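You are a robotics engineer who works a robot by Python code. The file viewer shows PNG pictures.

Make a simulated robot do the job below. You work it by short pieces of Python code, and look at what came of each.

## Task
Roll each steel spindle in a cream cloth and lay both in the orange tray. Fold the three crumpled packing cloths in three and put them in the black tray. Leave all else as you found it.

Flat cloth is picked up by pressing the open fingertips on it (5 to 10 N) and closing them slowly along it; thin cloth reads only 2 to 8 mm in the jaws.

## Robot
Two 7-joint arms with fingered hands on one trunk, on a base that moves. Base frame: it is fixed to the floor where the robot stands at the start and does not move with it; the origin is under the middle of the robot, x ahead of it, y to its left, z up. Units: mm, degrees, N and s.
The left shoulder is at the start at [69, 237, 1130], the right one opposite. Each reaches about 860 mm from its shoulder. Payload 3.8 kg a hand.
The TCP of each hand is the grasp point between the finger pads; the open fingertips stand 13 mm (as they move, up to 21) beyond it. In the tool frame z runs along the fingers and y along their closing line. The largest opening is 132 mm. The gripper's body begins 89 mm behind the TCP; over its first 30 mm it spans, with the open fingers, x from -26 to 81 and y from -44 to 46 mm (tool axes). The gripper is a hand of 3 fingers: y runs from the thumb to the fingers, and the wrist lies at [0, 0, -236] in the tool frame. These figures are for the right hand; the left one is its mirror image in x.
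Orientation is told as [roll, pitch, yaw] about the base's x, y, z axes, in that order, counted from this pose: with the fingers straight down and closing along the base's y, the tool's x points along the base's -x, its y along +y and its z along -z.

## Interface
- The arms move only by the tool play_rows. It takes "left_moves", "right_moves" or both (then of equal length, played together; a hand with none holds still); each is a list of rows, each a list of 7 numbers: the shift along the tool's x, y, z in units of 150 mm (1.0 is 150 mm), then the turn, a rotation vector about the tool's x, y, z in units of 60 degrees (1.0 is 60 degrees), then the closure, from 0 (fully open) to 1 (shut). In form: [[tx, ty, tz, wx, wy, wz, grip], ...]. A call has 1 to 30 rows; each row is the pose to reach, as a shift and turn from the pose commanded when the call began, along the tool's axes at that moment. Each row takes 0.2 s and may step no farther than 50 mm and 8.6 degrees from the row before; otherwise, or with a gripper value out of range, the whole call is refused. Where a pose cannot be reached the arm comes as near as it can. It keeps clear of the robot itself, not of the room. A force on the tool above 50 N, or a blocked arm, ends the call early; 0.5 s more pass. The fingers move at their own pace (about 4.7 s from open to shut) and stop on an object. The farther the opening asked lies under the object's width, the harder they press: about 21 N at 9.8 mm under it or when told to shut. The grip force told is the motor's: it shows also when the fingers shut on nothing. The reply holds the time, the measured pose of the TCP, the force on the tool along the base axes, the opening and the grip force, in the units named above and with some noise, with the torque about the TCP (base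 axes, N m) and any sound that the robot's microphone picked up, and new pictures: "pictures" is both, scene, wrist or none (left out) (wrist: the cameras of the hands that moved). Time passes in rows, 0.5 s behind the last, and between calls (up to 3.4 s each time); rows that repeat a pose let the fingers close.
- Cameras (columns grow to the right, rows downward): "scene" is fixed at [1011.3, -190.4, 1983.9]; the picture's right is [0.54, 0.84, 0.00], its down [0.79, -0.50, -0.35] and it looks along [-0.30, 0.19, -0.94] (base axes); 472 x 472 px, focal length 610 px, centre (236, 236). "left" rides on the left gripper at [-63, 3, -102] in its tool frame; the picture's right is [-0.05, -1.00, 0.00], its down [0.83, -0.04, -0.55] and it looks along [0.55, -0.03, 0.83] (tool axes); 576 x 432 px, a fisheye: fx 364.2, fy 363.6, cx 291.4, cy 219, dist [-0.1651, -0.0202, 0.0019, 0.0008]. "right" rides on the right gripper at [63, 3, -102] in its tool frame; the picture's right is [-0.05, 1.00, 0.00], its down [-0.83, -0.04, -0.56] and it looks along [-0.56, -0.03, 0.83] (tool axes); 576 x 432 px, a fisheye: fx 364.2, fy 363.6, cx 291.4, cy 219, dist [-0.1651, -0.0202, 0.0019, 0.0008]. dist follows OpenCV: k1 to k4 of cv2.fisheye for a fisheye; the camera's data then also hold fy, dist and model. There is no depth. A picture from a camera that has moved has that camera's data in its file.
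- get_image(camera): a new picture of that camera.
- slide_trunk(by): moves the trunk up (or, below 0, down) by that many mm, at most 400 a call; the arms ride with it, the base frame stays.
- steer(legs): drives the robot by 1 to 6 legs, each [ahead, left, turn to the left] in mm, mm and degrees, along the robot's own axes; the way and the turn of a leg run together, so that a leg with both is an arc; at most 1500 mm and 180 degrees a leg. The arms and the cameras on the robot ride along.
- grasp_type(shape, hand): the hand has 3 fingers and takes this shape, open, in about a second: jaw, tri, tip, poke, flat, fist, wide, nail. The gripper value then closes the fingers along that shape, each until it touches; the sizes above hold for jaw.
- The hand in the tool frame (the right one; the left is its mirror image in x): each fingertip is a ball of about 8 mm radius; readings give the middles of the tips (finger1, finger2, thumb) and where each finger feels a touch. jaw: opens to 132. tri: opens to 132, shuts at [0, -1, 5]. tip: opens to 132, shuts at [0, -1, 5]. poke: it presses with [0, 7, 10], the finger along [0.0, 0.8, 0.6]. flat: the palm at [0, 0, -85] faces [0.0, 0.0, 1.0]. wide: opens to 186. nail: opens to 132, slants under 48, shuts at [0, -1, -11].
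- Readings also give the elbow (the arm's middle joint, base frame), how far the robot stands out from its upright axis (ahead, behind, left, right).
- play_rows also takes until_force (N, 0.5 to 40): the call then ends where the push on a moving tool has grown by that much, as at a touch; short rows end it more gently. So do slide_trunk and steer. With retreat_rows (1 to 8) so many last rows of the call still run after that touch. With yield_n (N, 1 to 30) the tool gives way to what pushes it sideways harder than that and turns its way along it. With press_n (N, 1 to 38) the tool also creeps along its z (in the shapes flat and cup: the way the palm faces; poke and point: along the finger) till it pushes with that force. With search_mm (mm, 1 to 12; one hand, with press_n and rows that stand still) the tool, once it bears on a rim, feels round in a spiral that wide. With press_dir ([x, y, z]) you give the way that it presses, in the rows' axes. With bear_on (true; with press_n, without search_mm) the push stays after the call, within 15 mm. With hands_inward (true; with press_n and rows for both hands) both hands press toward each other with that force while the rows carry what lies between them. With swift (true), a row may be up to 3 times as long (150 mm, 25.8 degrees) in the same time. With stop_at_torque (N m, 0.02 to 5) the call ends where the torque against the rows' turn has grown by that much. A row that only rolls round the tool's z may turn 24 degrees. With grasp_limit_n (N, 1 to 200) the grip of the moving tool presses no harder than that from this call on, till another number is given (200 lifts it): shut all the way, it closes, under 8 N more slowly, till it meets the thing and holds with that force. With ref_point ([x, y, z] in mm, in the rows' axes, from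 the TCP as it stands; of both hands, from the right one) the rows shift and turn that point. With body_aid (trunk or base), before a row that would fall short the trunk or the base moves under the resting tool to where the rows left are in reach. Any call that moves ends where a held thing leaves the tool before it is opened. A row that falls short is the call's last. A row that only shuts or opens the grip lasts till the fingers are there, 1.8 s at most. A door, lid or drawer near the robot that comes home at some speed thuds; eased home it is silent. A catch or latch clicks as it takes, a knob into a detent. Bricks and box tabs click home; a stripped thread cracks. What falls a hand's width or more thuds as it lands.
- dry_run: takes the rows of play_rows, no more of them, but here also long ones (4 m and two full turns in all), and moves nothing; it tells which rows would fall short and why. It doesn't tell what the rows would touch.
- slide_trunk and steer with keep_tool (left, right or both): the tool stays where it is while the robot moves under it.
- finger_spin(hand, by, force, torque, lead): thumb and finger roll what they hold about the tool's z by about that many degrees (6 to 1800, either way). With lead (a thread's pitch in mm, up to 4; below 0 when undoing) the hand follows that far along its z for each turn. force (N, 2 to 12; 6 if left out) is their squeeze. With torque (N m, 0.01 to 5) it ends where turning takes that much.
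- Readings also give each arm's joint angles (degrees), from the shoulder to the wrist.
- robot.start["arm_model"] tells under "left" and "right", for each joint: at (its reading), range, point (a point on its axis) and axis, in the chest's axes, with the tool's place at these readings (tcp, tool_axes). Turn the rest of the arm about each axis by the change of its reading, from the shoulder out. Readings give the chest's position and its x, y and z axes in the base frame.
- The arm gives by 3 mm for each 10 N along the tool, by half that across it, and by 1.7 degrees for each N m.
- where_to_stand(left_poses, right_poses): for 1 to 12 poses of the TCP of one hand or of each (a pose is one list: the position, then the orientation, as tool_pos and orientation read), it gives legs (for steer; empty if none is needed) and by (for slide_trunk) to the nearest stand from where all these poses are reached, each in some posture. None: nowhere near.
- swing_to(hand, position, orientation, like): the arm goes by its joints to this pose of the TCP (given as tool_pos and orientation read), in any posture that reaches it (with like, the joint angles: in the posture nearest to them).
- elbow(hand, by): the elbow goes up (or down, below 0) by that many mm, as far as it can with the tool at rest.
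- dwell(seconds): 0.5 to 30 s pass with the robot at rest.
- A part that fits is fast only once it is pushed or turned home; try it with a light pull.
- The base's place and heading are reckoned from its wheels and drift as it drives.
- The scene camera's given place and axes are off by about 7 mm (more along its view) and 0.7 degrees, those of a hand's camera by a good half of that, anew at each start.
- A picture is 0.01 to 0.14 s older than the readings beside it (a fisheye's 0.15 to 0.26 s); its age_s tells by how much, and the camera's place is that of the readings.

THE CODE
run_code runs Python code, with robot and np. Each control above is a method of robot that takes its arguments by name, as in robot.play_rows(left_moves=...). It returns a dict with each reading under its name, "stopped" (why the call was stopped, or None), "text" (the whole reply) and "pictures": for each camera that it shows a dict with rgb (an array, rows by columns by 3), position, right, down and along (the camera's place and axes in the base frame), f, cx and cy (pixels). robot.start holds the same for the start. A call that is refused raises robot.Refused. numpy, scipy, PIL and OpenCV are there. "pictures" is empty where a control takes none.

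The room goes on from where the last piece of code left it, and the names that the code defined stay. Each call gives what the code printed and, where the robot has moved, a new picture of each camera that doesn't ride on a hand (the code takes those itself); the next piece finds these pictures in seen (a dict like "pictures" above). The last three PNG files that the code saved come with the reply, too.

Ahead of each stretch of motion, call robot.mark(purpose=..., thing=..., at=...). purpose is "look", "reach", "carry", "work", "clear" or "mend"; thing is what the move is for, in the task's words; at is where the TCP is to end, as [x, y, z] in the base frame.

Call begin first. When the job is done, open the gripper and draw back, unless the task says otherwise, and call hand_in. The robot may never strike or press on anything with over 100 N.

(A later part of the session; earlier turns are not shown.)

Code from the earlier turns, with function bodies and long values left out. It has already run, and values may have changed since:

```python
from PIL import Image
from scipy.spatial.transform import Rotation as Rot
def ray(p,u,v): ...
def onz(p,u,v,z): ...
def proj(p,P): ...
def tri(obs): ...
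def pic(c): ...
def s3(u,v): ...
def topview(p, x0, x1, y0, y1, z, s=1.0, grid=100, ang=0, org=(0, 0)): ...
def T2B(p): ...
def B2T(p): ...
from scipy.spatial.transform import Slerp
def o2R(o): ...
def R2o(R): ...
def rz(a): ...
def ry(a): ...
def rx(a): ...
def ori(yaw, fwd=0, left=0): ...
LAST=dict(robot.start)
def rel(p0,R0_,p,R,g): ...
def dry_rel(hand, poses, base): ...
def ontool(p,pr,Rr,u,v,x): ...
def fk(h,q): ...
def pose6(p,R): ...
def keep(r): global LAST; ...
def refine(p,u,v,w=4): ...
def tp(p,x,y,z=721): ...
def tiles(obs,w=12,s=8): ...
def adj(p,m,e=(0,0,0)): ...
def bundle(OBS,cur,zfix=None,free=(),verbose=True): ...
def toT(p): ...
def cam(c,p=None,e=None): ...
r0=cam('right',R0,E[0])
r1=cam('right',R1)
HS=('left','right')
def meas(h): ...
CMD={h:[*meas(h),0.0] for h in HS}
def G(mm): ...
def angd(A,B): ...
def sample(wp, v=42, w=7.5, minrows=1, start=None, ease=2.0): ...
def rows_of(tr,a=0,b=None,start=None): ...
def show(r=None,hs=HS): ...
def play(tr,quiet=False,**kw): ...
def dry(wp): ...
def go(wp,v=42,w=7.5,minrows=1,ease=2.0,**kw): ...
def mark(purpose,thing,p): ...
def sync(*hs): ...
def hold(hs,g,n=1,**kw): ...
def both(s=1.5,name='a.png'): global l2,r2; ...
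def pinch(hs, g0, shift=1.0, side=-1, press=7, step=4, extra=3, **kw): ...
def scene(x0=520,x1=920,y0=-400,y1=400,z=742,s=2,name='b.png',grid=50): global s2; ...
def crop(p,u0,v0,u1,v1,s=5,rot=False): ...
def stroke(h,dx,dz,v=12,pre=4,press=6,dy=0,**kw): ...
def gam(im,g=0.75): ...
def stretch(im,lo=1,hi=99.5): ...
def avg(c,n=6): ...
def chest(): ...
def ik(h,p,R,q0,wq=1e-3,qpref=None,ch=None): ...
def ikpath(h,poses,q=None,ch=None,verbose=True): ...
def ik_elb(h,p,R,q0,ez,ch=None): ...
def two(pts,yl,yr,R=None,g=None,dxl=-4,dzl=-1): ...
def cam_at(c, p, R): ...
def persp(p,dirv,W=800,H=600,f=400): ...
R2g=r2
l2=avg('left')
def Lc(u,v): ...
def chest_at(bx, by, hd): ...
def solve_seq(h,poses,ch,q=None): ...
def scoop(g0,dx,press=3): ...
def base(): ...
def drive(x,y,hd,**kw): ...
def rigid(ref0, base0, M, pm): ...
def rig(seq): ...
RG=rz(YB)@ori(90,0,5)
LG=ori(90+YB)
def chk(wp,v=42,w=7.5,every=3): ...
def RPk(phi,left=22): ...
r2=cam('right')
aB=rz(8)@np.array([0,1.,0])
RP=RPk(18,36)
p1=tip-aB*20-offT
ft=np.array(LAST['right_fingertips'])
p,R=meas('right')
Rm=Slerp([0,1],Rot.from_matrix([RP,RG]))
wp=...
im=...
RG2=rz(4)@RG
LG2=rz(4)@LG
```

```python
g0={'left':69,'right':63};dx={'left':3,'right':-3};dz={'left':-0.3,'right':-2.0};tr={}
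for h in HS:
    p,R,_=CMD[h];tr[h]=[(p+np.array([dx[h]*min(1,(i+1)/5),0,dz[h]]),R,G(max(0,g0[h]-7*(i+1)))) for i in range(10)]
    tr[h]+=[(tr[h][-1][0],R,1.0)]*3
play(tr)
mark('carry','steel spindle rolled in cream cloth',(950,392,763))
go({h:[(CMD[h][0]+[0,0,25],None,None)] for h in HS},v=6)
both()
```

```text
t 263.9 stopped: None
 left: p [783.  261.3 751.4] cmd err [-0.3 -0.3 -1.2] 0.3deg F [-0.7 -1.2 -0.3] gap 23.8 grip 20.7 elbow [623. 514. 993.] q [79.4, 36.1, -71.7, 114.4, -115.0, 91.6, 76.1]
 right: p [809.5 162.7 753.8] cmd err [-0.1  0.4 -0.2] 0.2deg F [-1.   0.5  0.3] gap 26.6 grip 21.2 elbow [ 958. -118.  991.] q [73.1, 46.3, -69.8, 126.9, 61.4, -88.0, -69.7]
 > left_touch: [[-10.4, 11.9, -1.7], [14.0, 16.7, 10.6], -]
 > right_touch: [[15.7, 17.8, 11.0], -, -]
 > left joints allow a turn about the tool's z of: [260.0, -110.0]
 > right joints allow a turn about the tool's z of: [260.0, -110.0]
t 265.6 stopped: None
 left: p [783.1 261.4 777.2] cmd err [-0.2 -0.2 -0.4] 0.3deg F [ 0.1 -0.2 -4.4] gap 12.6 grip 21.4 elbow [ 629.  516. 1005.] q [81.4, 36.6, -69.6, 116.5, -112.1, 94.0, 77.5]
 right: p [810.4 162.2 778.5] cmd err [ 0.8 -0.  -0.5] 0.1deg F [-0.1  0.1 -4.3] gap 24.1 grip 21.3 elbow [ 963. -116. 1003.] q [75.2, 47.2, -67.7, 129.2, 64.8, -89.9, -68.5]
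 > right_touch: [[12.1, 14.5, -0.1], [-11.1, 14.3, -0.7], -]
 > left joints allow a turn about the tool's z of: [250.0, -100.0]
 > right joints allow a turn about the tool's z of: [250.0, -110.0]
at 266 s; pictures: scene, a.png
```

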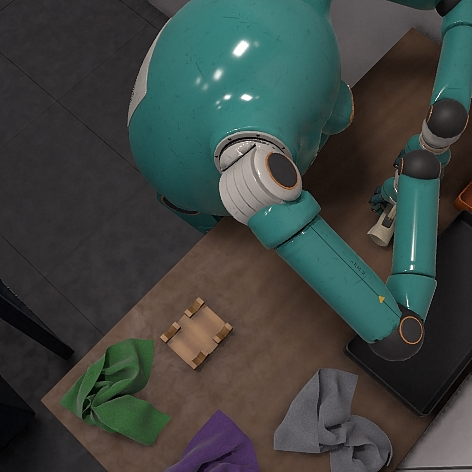

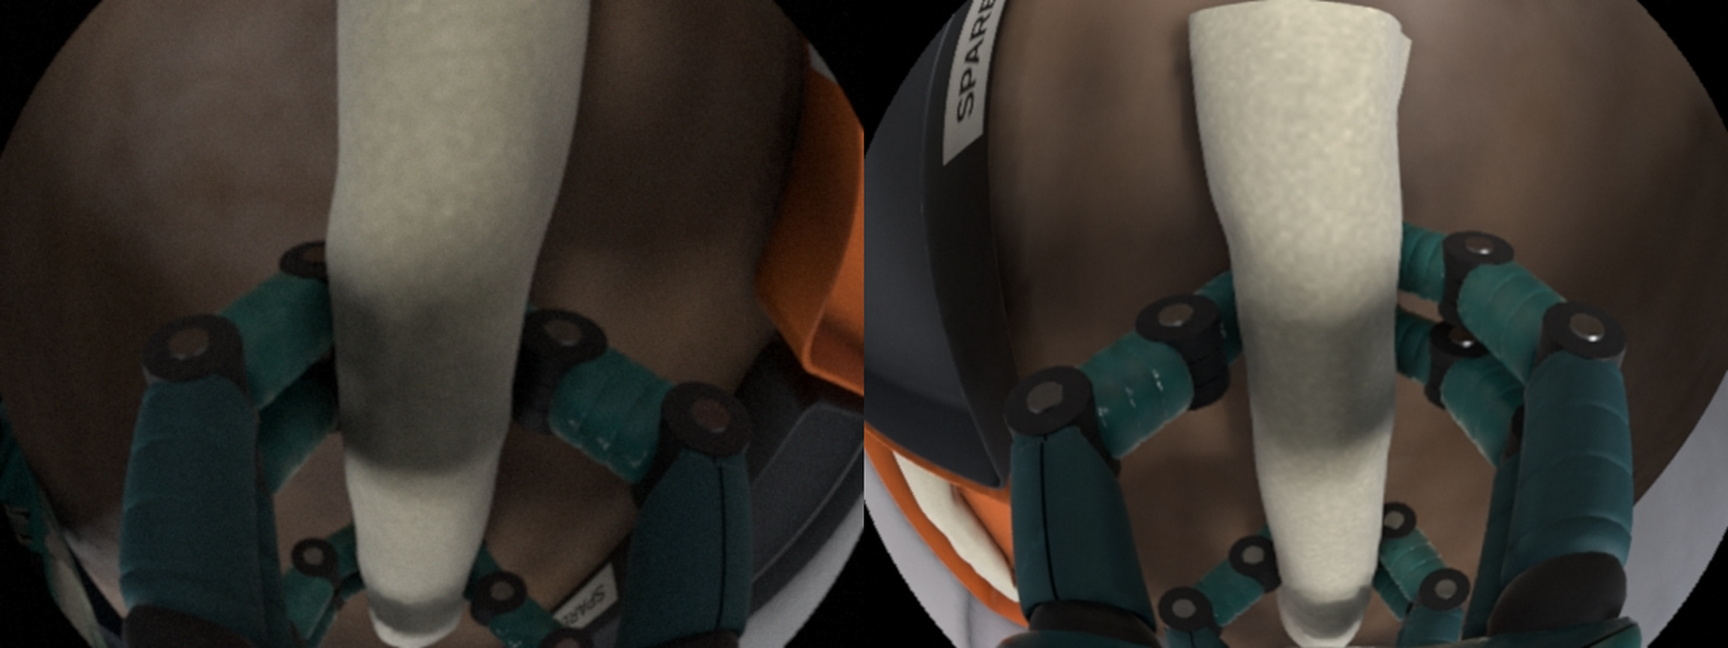

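```python
sync()
B0={h:(CMD[h][0].copy(),CMD[h][1].copy()) for h in HS};ref0=(B0['left'][0]+B0['right'][0])/2
def rig2(seq):
    wp={h:[] for h in HS}
    for pm,yaw,roll in seq:
        d=rigid(ref0,B0,rx(roll)@rz(yaw),pm)
        for h in HS: wp[h].append(d[h])
    return wp
seqB=[((812,235,818),-2,-2),((895,350,836),-8,-2),((968,440,822),-13,-2),((970,440,795),-13,-2)]
wp=rig2(seqB);chk(wp,v=24,every=4)
print([np.round(wp[h][-1][0],1) for h in HS])
go(wp,v=[16,24,24,14],w=3.5,ease=3)
both()
im=np.hstack([np.array(topview(l2,850,1150,250,680,778,s=2,grid=50)),np.array(topview(r2,850,1150,250,680,778,s=2,grid=50))])
Image.fromarray(im).save('b.png')
```

```text
left 0 [786. 266. 788.] [  82.   38.  -68.  117. -110.   94.   76.] [ 628.  520. 1011.] 0.0 marg 21.0
left 4 [828. 323. 826.] [  85.   43.  -63.  109. -103.   94.   60.] [ 618.  542. 1044.] 0.0 marg 21.0
left 8 [887. 400. 834.] [  88.   44.  -62.   91. -101.   92.   39.] [ 621.  544. 1061.] 0.0 marg 23.0
left 12 [955. 481. 826.] [  93.   38.  -63.   60. -100.   89.   12.] [ 657.  515. 1071.] 0.0 marg 26.0
left 15 [968. 491. 793.] [  93.   33.  -64.   50. -101.   85.    5.] [ 670.  497. 1059.] 0.0 marg 30.0
right 0 [813. 167. 791.] [ 77.  47. -67. 129.  67. -91. -68.] [ 966. -110. 1010.] 0.0 marg 15.0
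right 4 [848. 222. 831.] [ 85.  41. -63. 116.  75. -95. -70.] [ 970.  -62. 1036.] 0.0 marg 20.0
right 8 [901. 298. 838.] [ 91.  33. -63.  93.  75. -93. -79.] [ 959.   -6. 1050.] 0.0 marg 22.0
right 12 [961. 379. 831.] [ 98.  20. -63.  59.  75. -89. -94.] [ 923.   71. 1066.] 0.0 marg 26.0
right 15 [972. 389. 797.] [ 97.  15. -65.  50.  73. -85. -97.] [ 908.   86. 1055.] 0.0 marg 30.0
[array([967.9, 491.3, 792.6]), array([972.1, 388.7, 797.4])]
t 269.9 stopped: None
 left: p [967.4 491.7 791.9] cmd err [-0.5  0.4 -0.7] 0.4deg F [ 0.3 -2.3 -4.6] gap 9.4 grip 21.1 elbow [ 669.  497. 1058.] q [92.5, 33.3, -63.9, 50.8, -101.6, 85.2, 6.1]
 right: p [971.8 389.4 797.1] cmd err [-0.3  0.7 -0.3] 0.2deg F [-0.2  2.  -3.3] gap 22.8 grip 20.8 elbow [ 906.   87. 1053.] q [96.8, 15.1, -63.8, 49.7, 72.4, -85.3, -97.7]
 > right_touch: [[12.3, 13.7, -0.3], [-10.8, 13.2, -0.4], -]
 > left joints allow a turn about the tool's z of: [170.0, -170.0]
 > right joints allow a turn about the tool's z of: [280.0, -70.0]
at 270 s; pictures: scene, a.png, b.png
```

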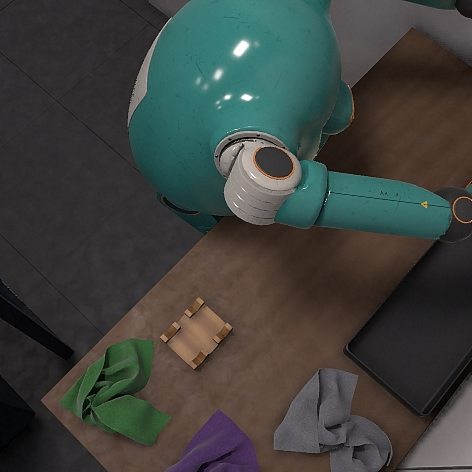

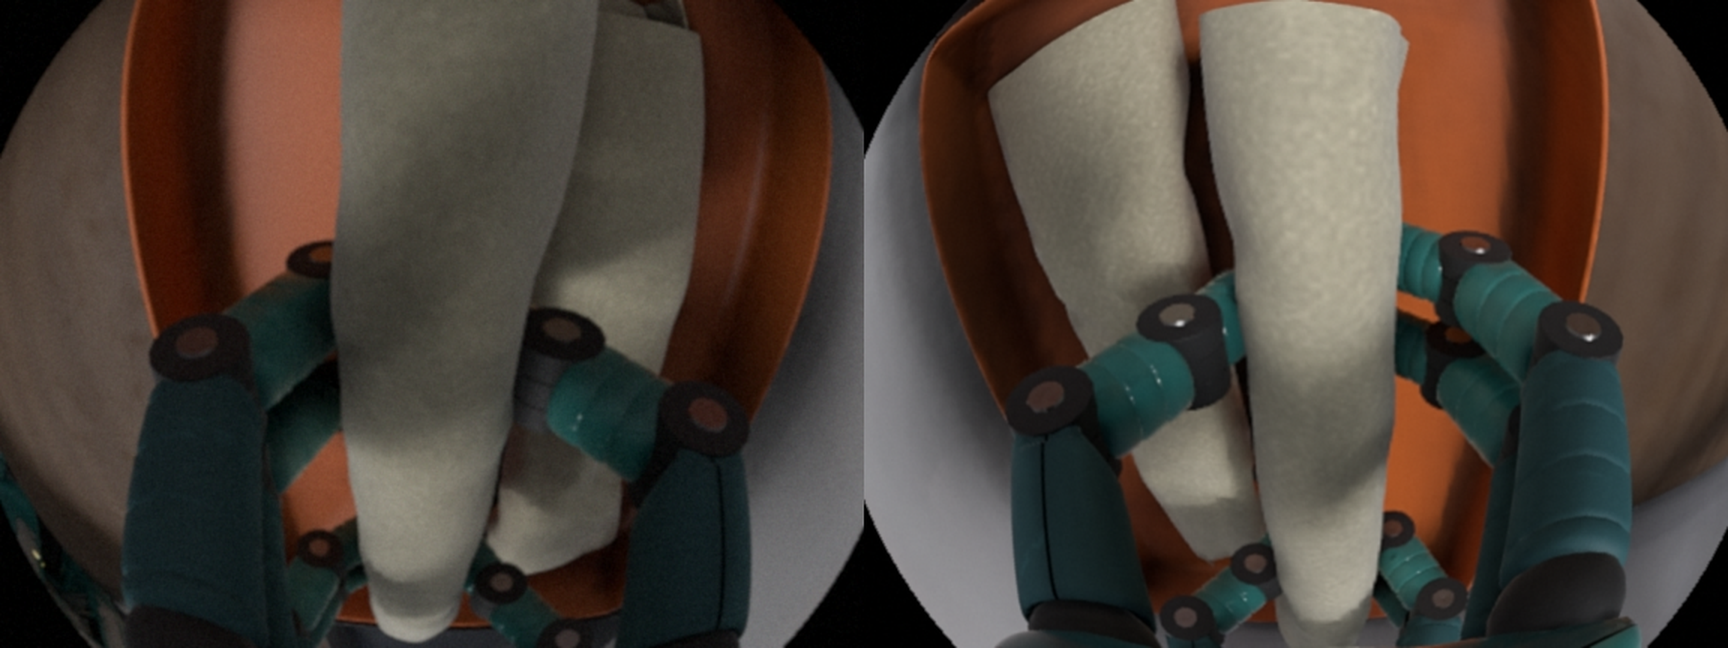

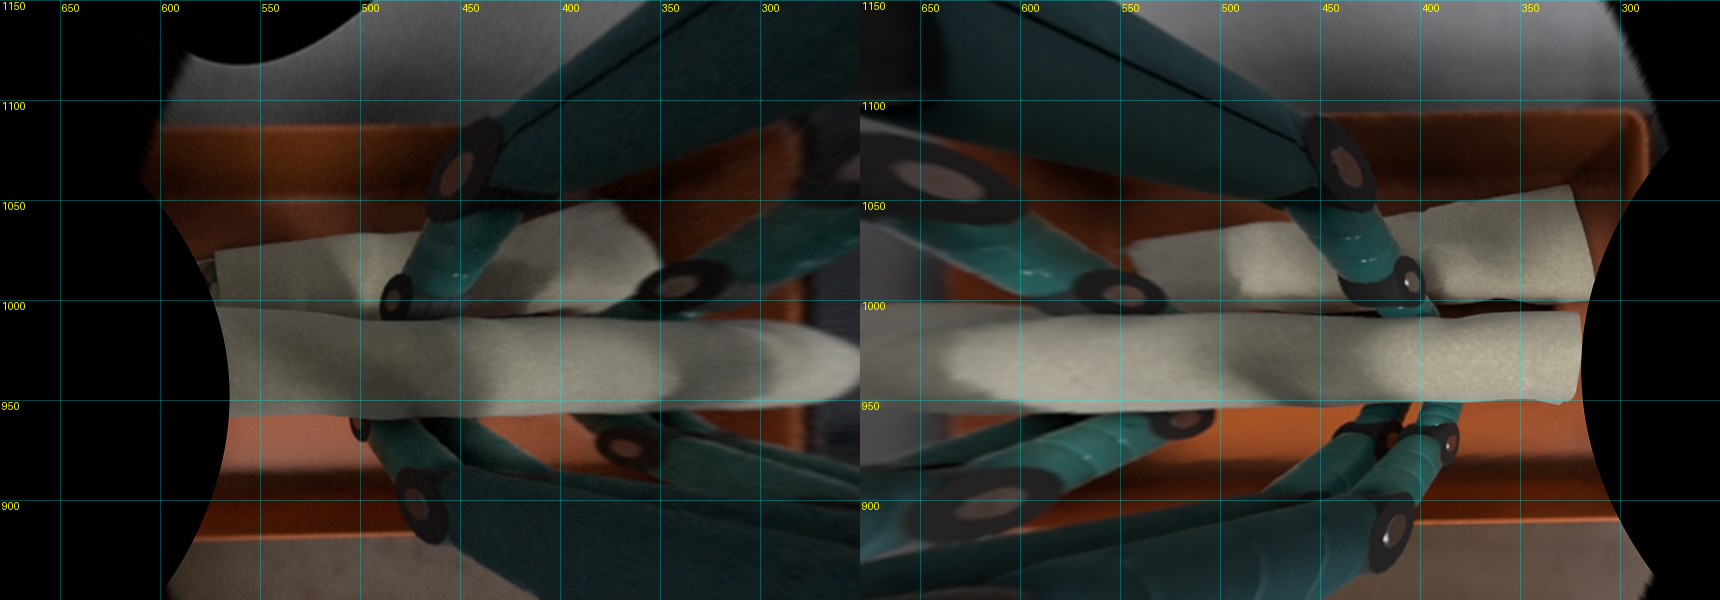

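```python
wp=rig2([((964,438,778),-13,-2),((952,437,763),-13,-2),((950,437,753),-13,-2)])
r=go(wp,v=5,ease=0,until_force=7)
mark('clear','steel spindle rolled in cream cloth',(940,385,850))
tr={}
for h in HS:
    p,R,_=CMD[h];g0=LAST[h+'_finger_gap']
    tr[h]=[(p+[0,0,1.2*min(i+1,3)],R,G(g0+(52-g0)*min(1,(i+1)/6))) for i in range(9)]
play(tr)
both()
```

```text
t 272.3 stopped: None
 left: p [947.1 488.7 752.1] cmd err [-0.8  0.4  1.5] 0.3deg F [-1.1 -2.9 -0.5] gap 9.4 grip 21.1 elbow [ 651.  508. 1036.] q [87.7, 35.1, -64.9, 56.0, -103.0, 81.6, 8.5]
 right: p [951.1 386.3 758.3] cmd err [-1.1  0.7  2.9] 0.3deg F [0.3 2.5 2.7] gap 22.8 grip 21.0 elbow [ 900.   83. 1029.] q [92.9, 13.9, -65.2, 51.8, 69.9, -82.6, -95.1]
 > left_touch: [[-16.3, 4.1, 12.1], [6.9, 8.1, 10.8], -]
 > right_touch: [[15.7, 16.2, 12.0], -, -]
 > left joints allow a turn about the tool's z of: [180.0, -170.0]
 > right joints allow a turn about the tool's z of: [300.0, -70.0]
t 274.8 stopped: None
 left: p [946.9 488.8 754.4] cmd err [-0.9  0.4  0.2] 0.4deg F [-0.3 -0.   1.6] gap 45.8 grip 0.4 elbow [ 652.  508. 1038.] q [88.0, 35.2, -64.9, 56.0, -102.9, 82.1, 8.6]
 right: p [951.4 385.4 760.3] cmd err [-0.7 -0.3  1.3] 0.5deg F [ 1.  -0.4  1.7] gap 52.8 grip 0.0 elbow [ 902.   81. 1029.] q [92.8, 14.4, -64.8, 52.4, 70.3, -82.8, -95.2]
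 > left_touch: [[-15.7, 38.5, 14.3], -, -]
 > right_touch: [[16.1, 36.0, 15.5], -, -]
 > left joints allow a turn about the tool's z of: [180.0, -170.0]
 > right joints allow a turn about the tool's z of: [300.0, -80.0]
at 275 s; pictures: scene, a.png
```

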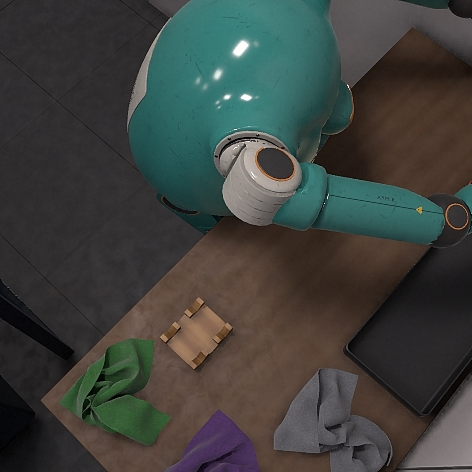

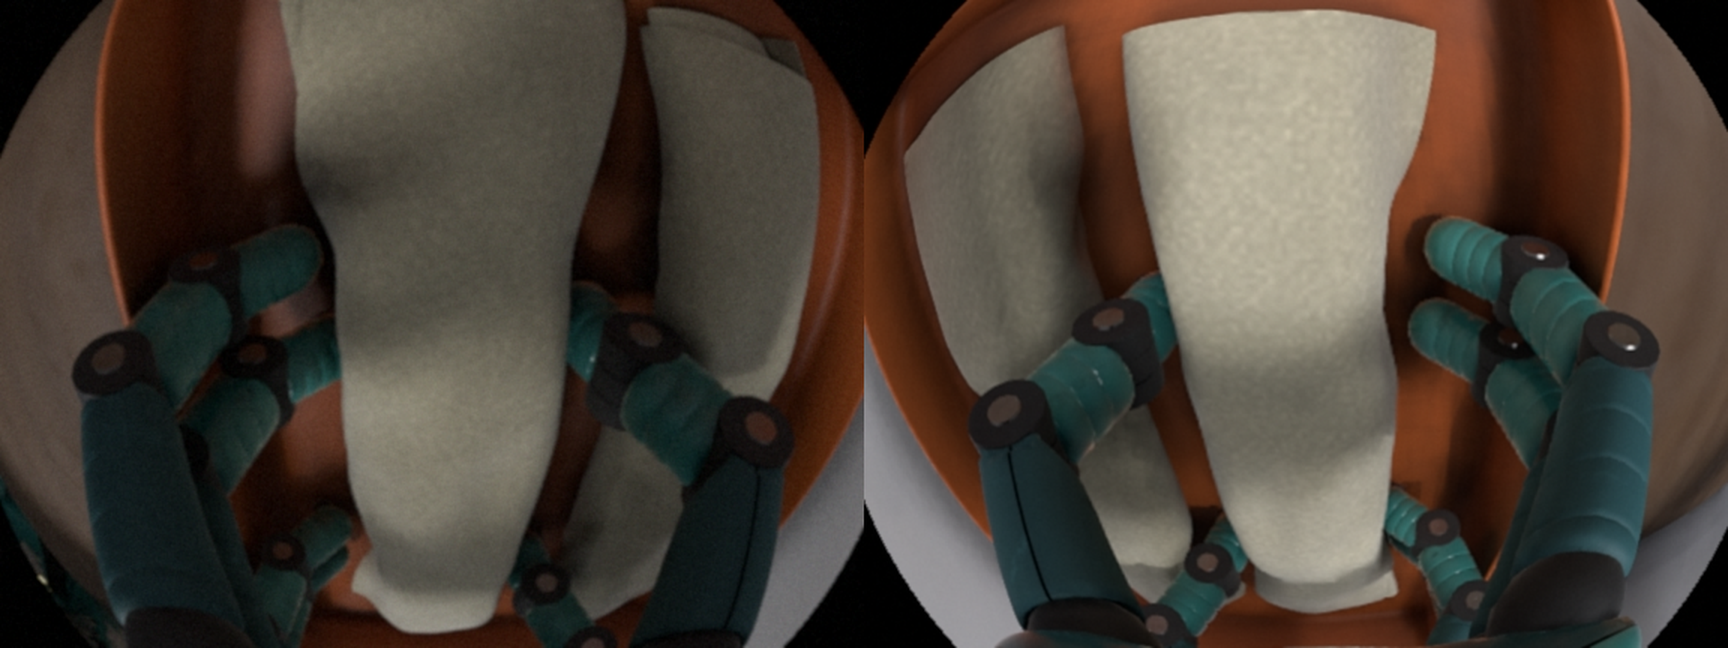

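```python
pl,pr=CMD['left'][0].copy(),CMD['right'][0].copy()
go({'left':[(pl+[1,0,3],None,G(60))],'right':[(pr+[2,0,3],None,G(58))]},minrows=4,quiet=True)
print(LAST['left_fingertips'],LAST['right_fingertips'])
go({'left':[(pl+[2,0,26],None,G(64)),(pl+[2,-8,90],None,None)],'right':[(pr+[4,0,26],None,G(62)),(pr+[2,-12,90],None,None)]},v=[7,24],ease=2)
both()
im=np.hstack([np.array(topview(l2,850,1150,250,680,765,s=2,grid=50)),np.array(topview(r2,850,1150,250,680,765,s=2,grid=50))])
Image.fromarray(im).save('b.png')
```

```text
[[-12.1, 37.9, 6.0], [12.7, 37.6, 5.1], [0.1, -39.4, 3.9]] [[12.2, 37.3, 5.0], [-11.1, 36.3, 5.3], [-0.1, -38.2, 4.5]]
t 279.0 stopped: None
 left: p [948.8 480.9 843.9] cmd err [-1.1  0.6 -0.3] 0.4deg F [ 0.2 -0.4 -0.1] gap 63.3 grip 0.1 elbow [ 651.  523. 1080.] q [94.2, 39.7, -62.5, 63.6, -99.3, 90.6, 13.3]
 right: p [953.8 374.  849.2] cmd err [-0.3  0.3  0.2] 0.4deg F [-0.3  0.1 -0.2] gap 61.6 grip 0.0 elbow [ 929.   64. 1072.] q [98.5, 21.4, -62.4, 63.4, 75.4, -91.0, -90.1]
 > left joints allow a turn about the tool's z of: [180.0, -160.0]
 > right joints allow a turn about the tool's z of: [270.0, -80.0]
at 279 s; pictures: scene, a.png, b.png
```

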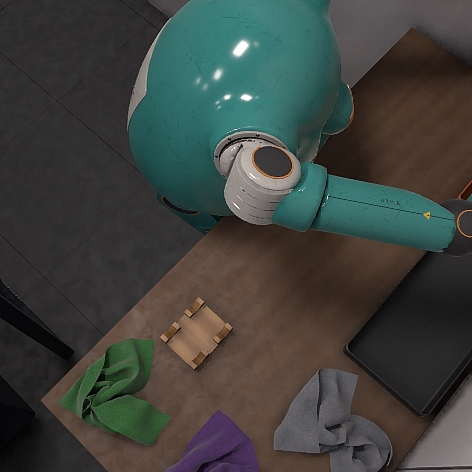

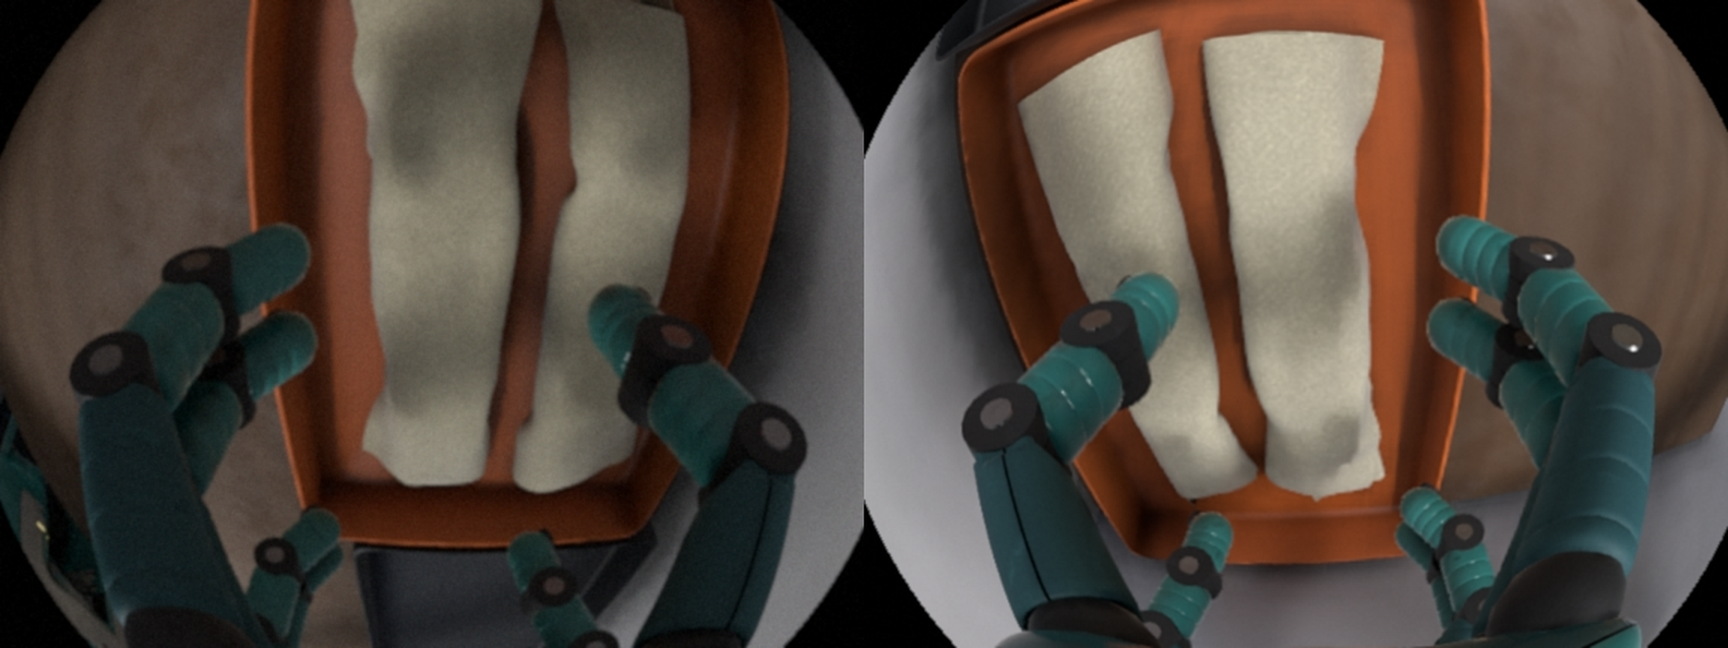

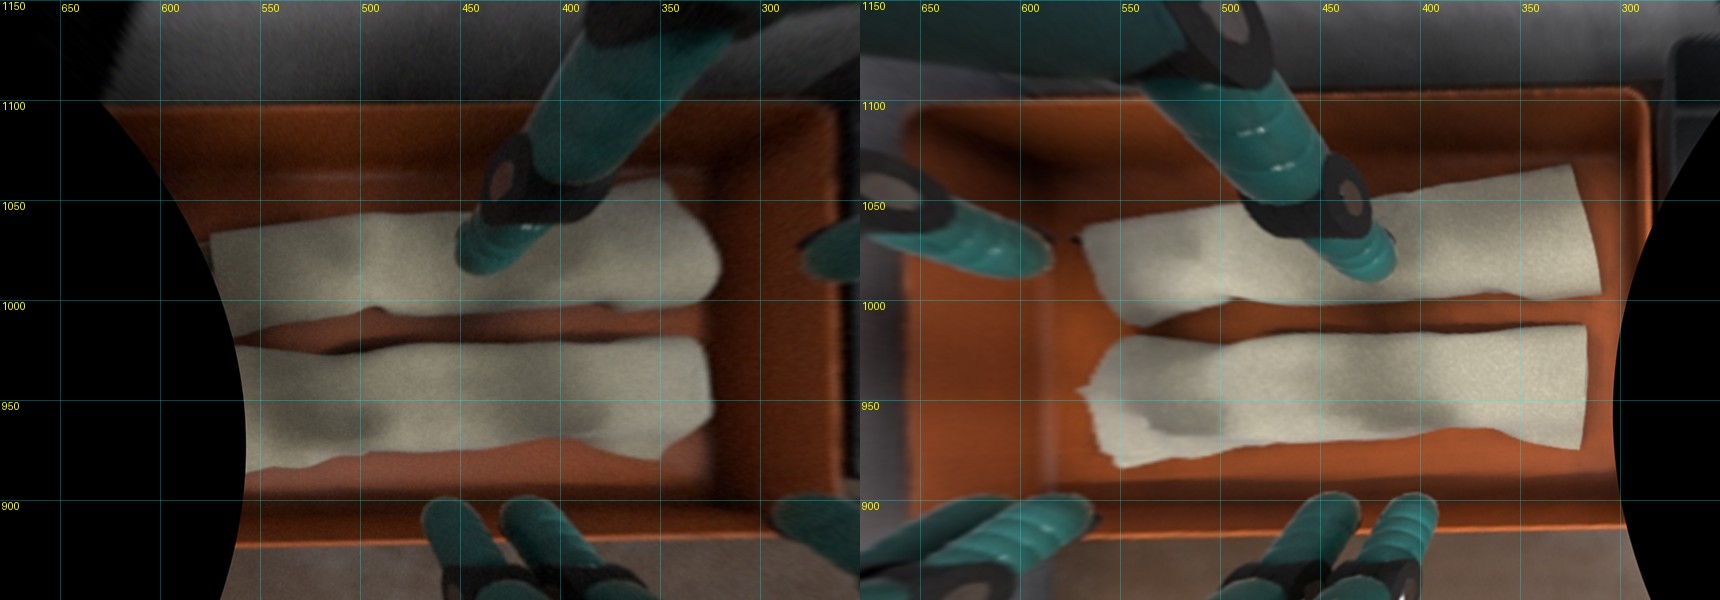

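```python
S=avg('scene')
topview(S,520,1160,-640,-100,748,s=2.2,grid=50).save('a.png')
print([ (k,type(globals()[k]), np.round(globals()[k]['position'],0)) for k in ('s0','r0','r1','R2g')])
ims=[np.array(Image.fromarray(globals()[k]['rgb']).resize((864,648),Image.LANCZOS)) for k in ('r0','r1','R2g')]
Image.fromarray(np.vstack([np.hstack(ims[:2]),np.hstack([ims[2],ims[2]*0])])).save('b.png')
```

```text
[('s0', <class 'dict'>, array([ 928., -441., 1983.])), ('r0', <class 'dict'>, array([ 377., -238., 1081.])), ('r1', <class 'dict'>, array([ 680.,  -77., 1080.])), ('R2g', <class 'dict'>, array([ 727., -366., 1049.]))]
at 279 s; pictures: a.png, b.png
```

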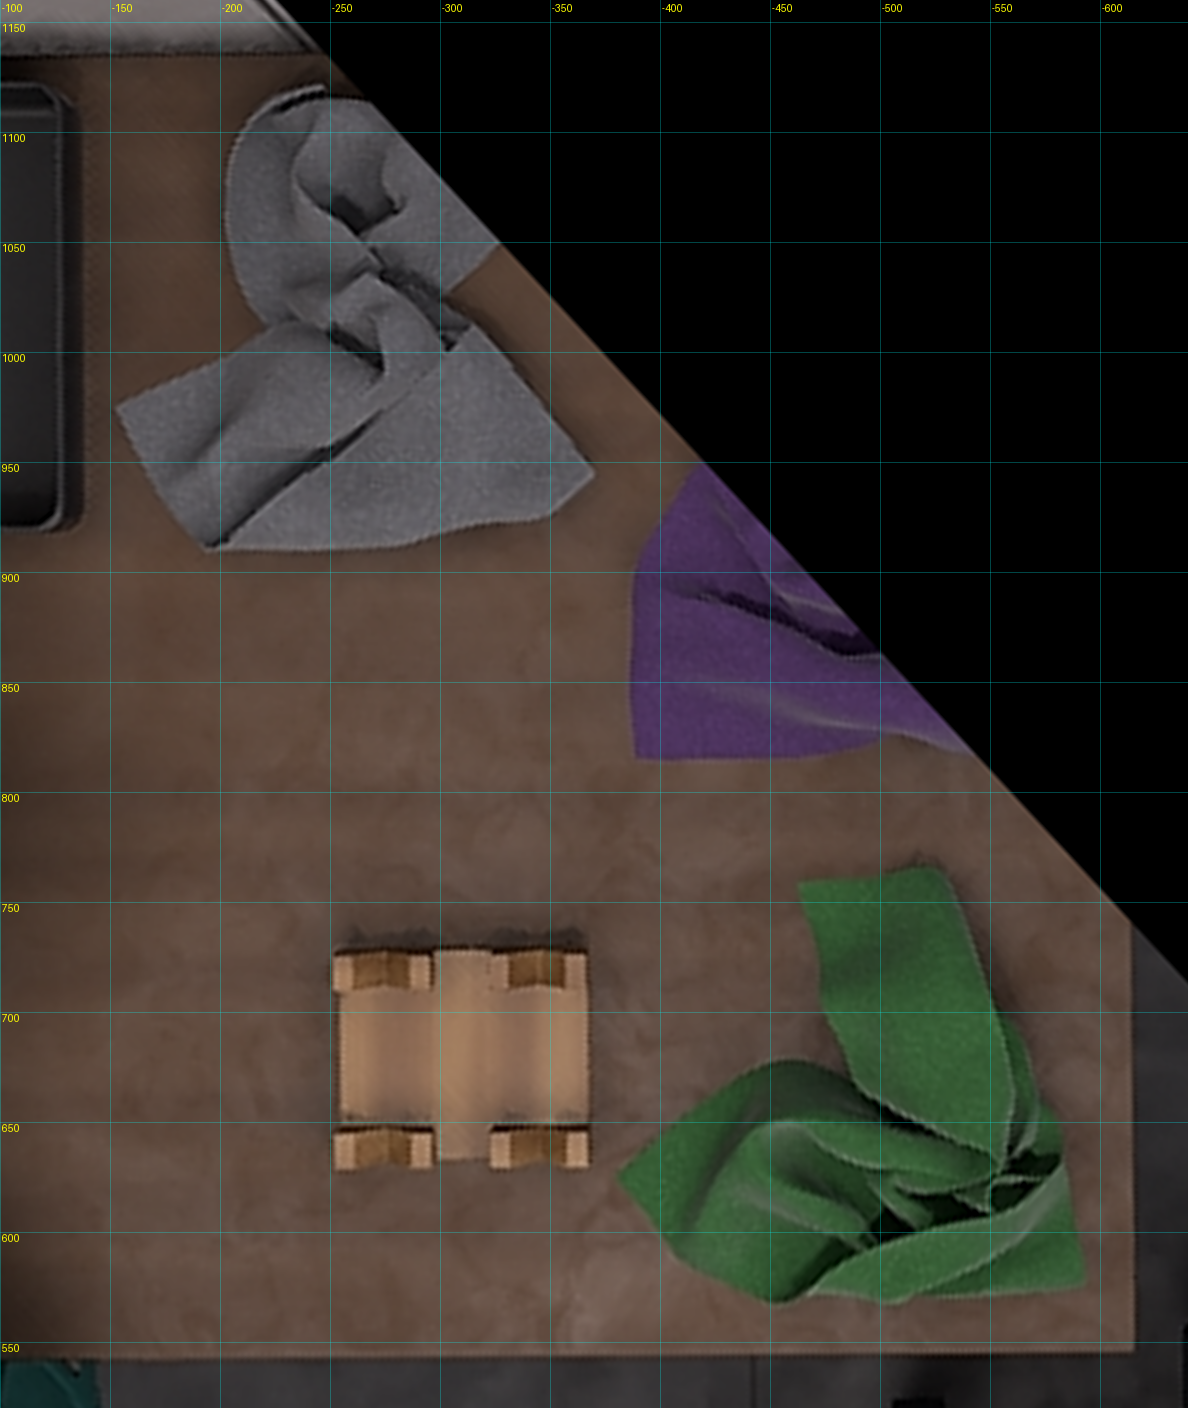

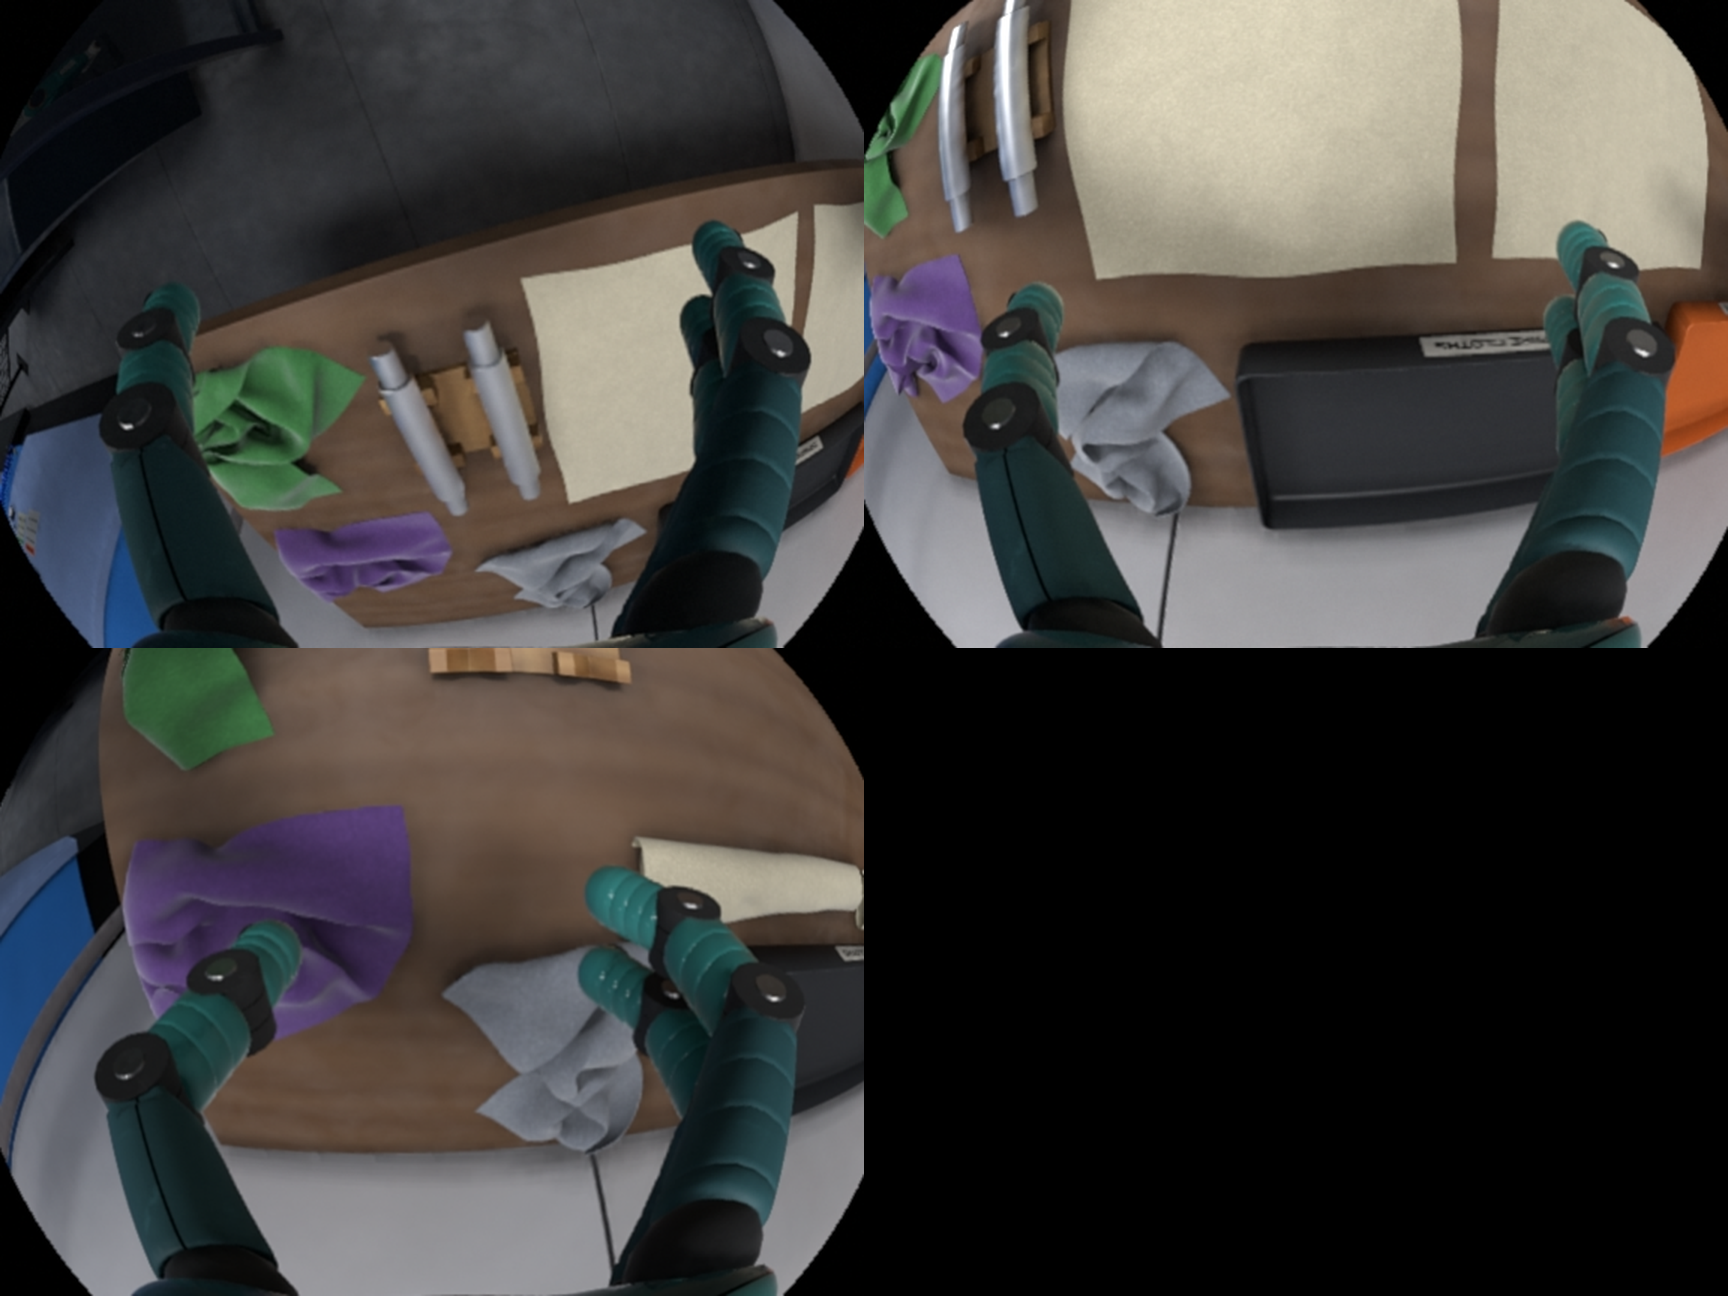

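```python
S=avg('scene',12)
ims=[np.array(stretch(topview(p,880,1150,-400,-130,750,s=3.2,grid=0),0.5,99.9)) for p in (S,r1,R2g,r0)]
Image.fromarray(np.vstack([np.hstack(ims[:2]),np.hstack(ims[2:])])).save('a.png')
ims=[np.array(stretch(topview(p,780,1050,-640,-370,750,s=3.2,grid=0),0.5,99.9)) for p in (S,r1,R2g,r0)]
Image.fromarray(np.vstack([np.hstack(ims[:2]),np.hstack(ims[2:])])).save('b.png')
```

```text
at 279 s; pictures: a.png, b.png
```

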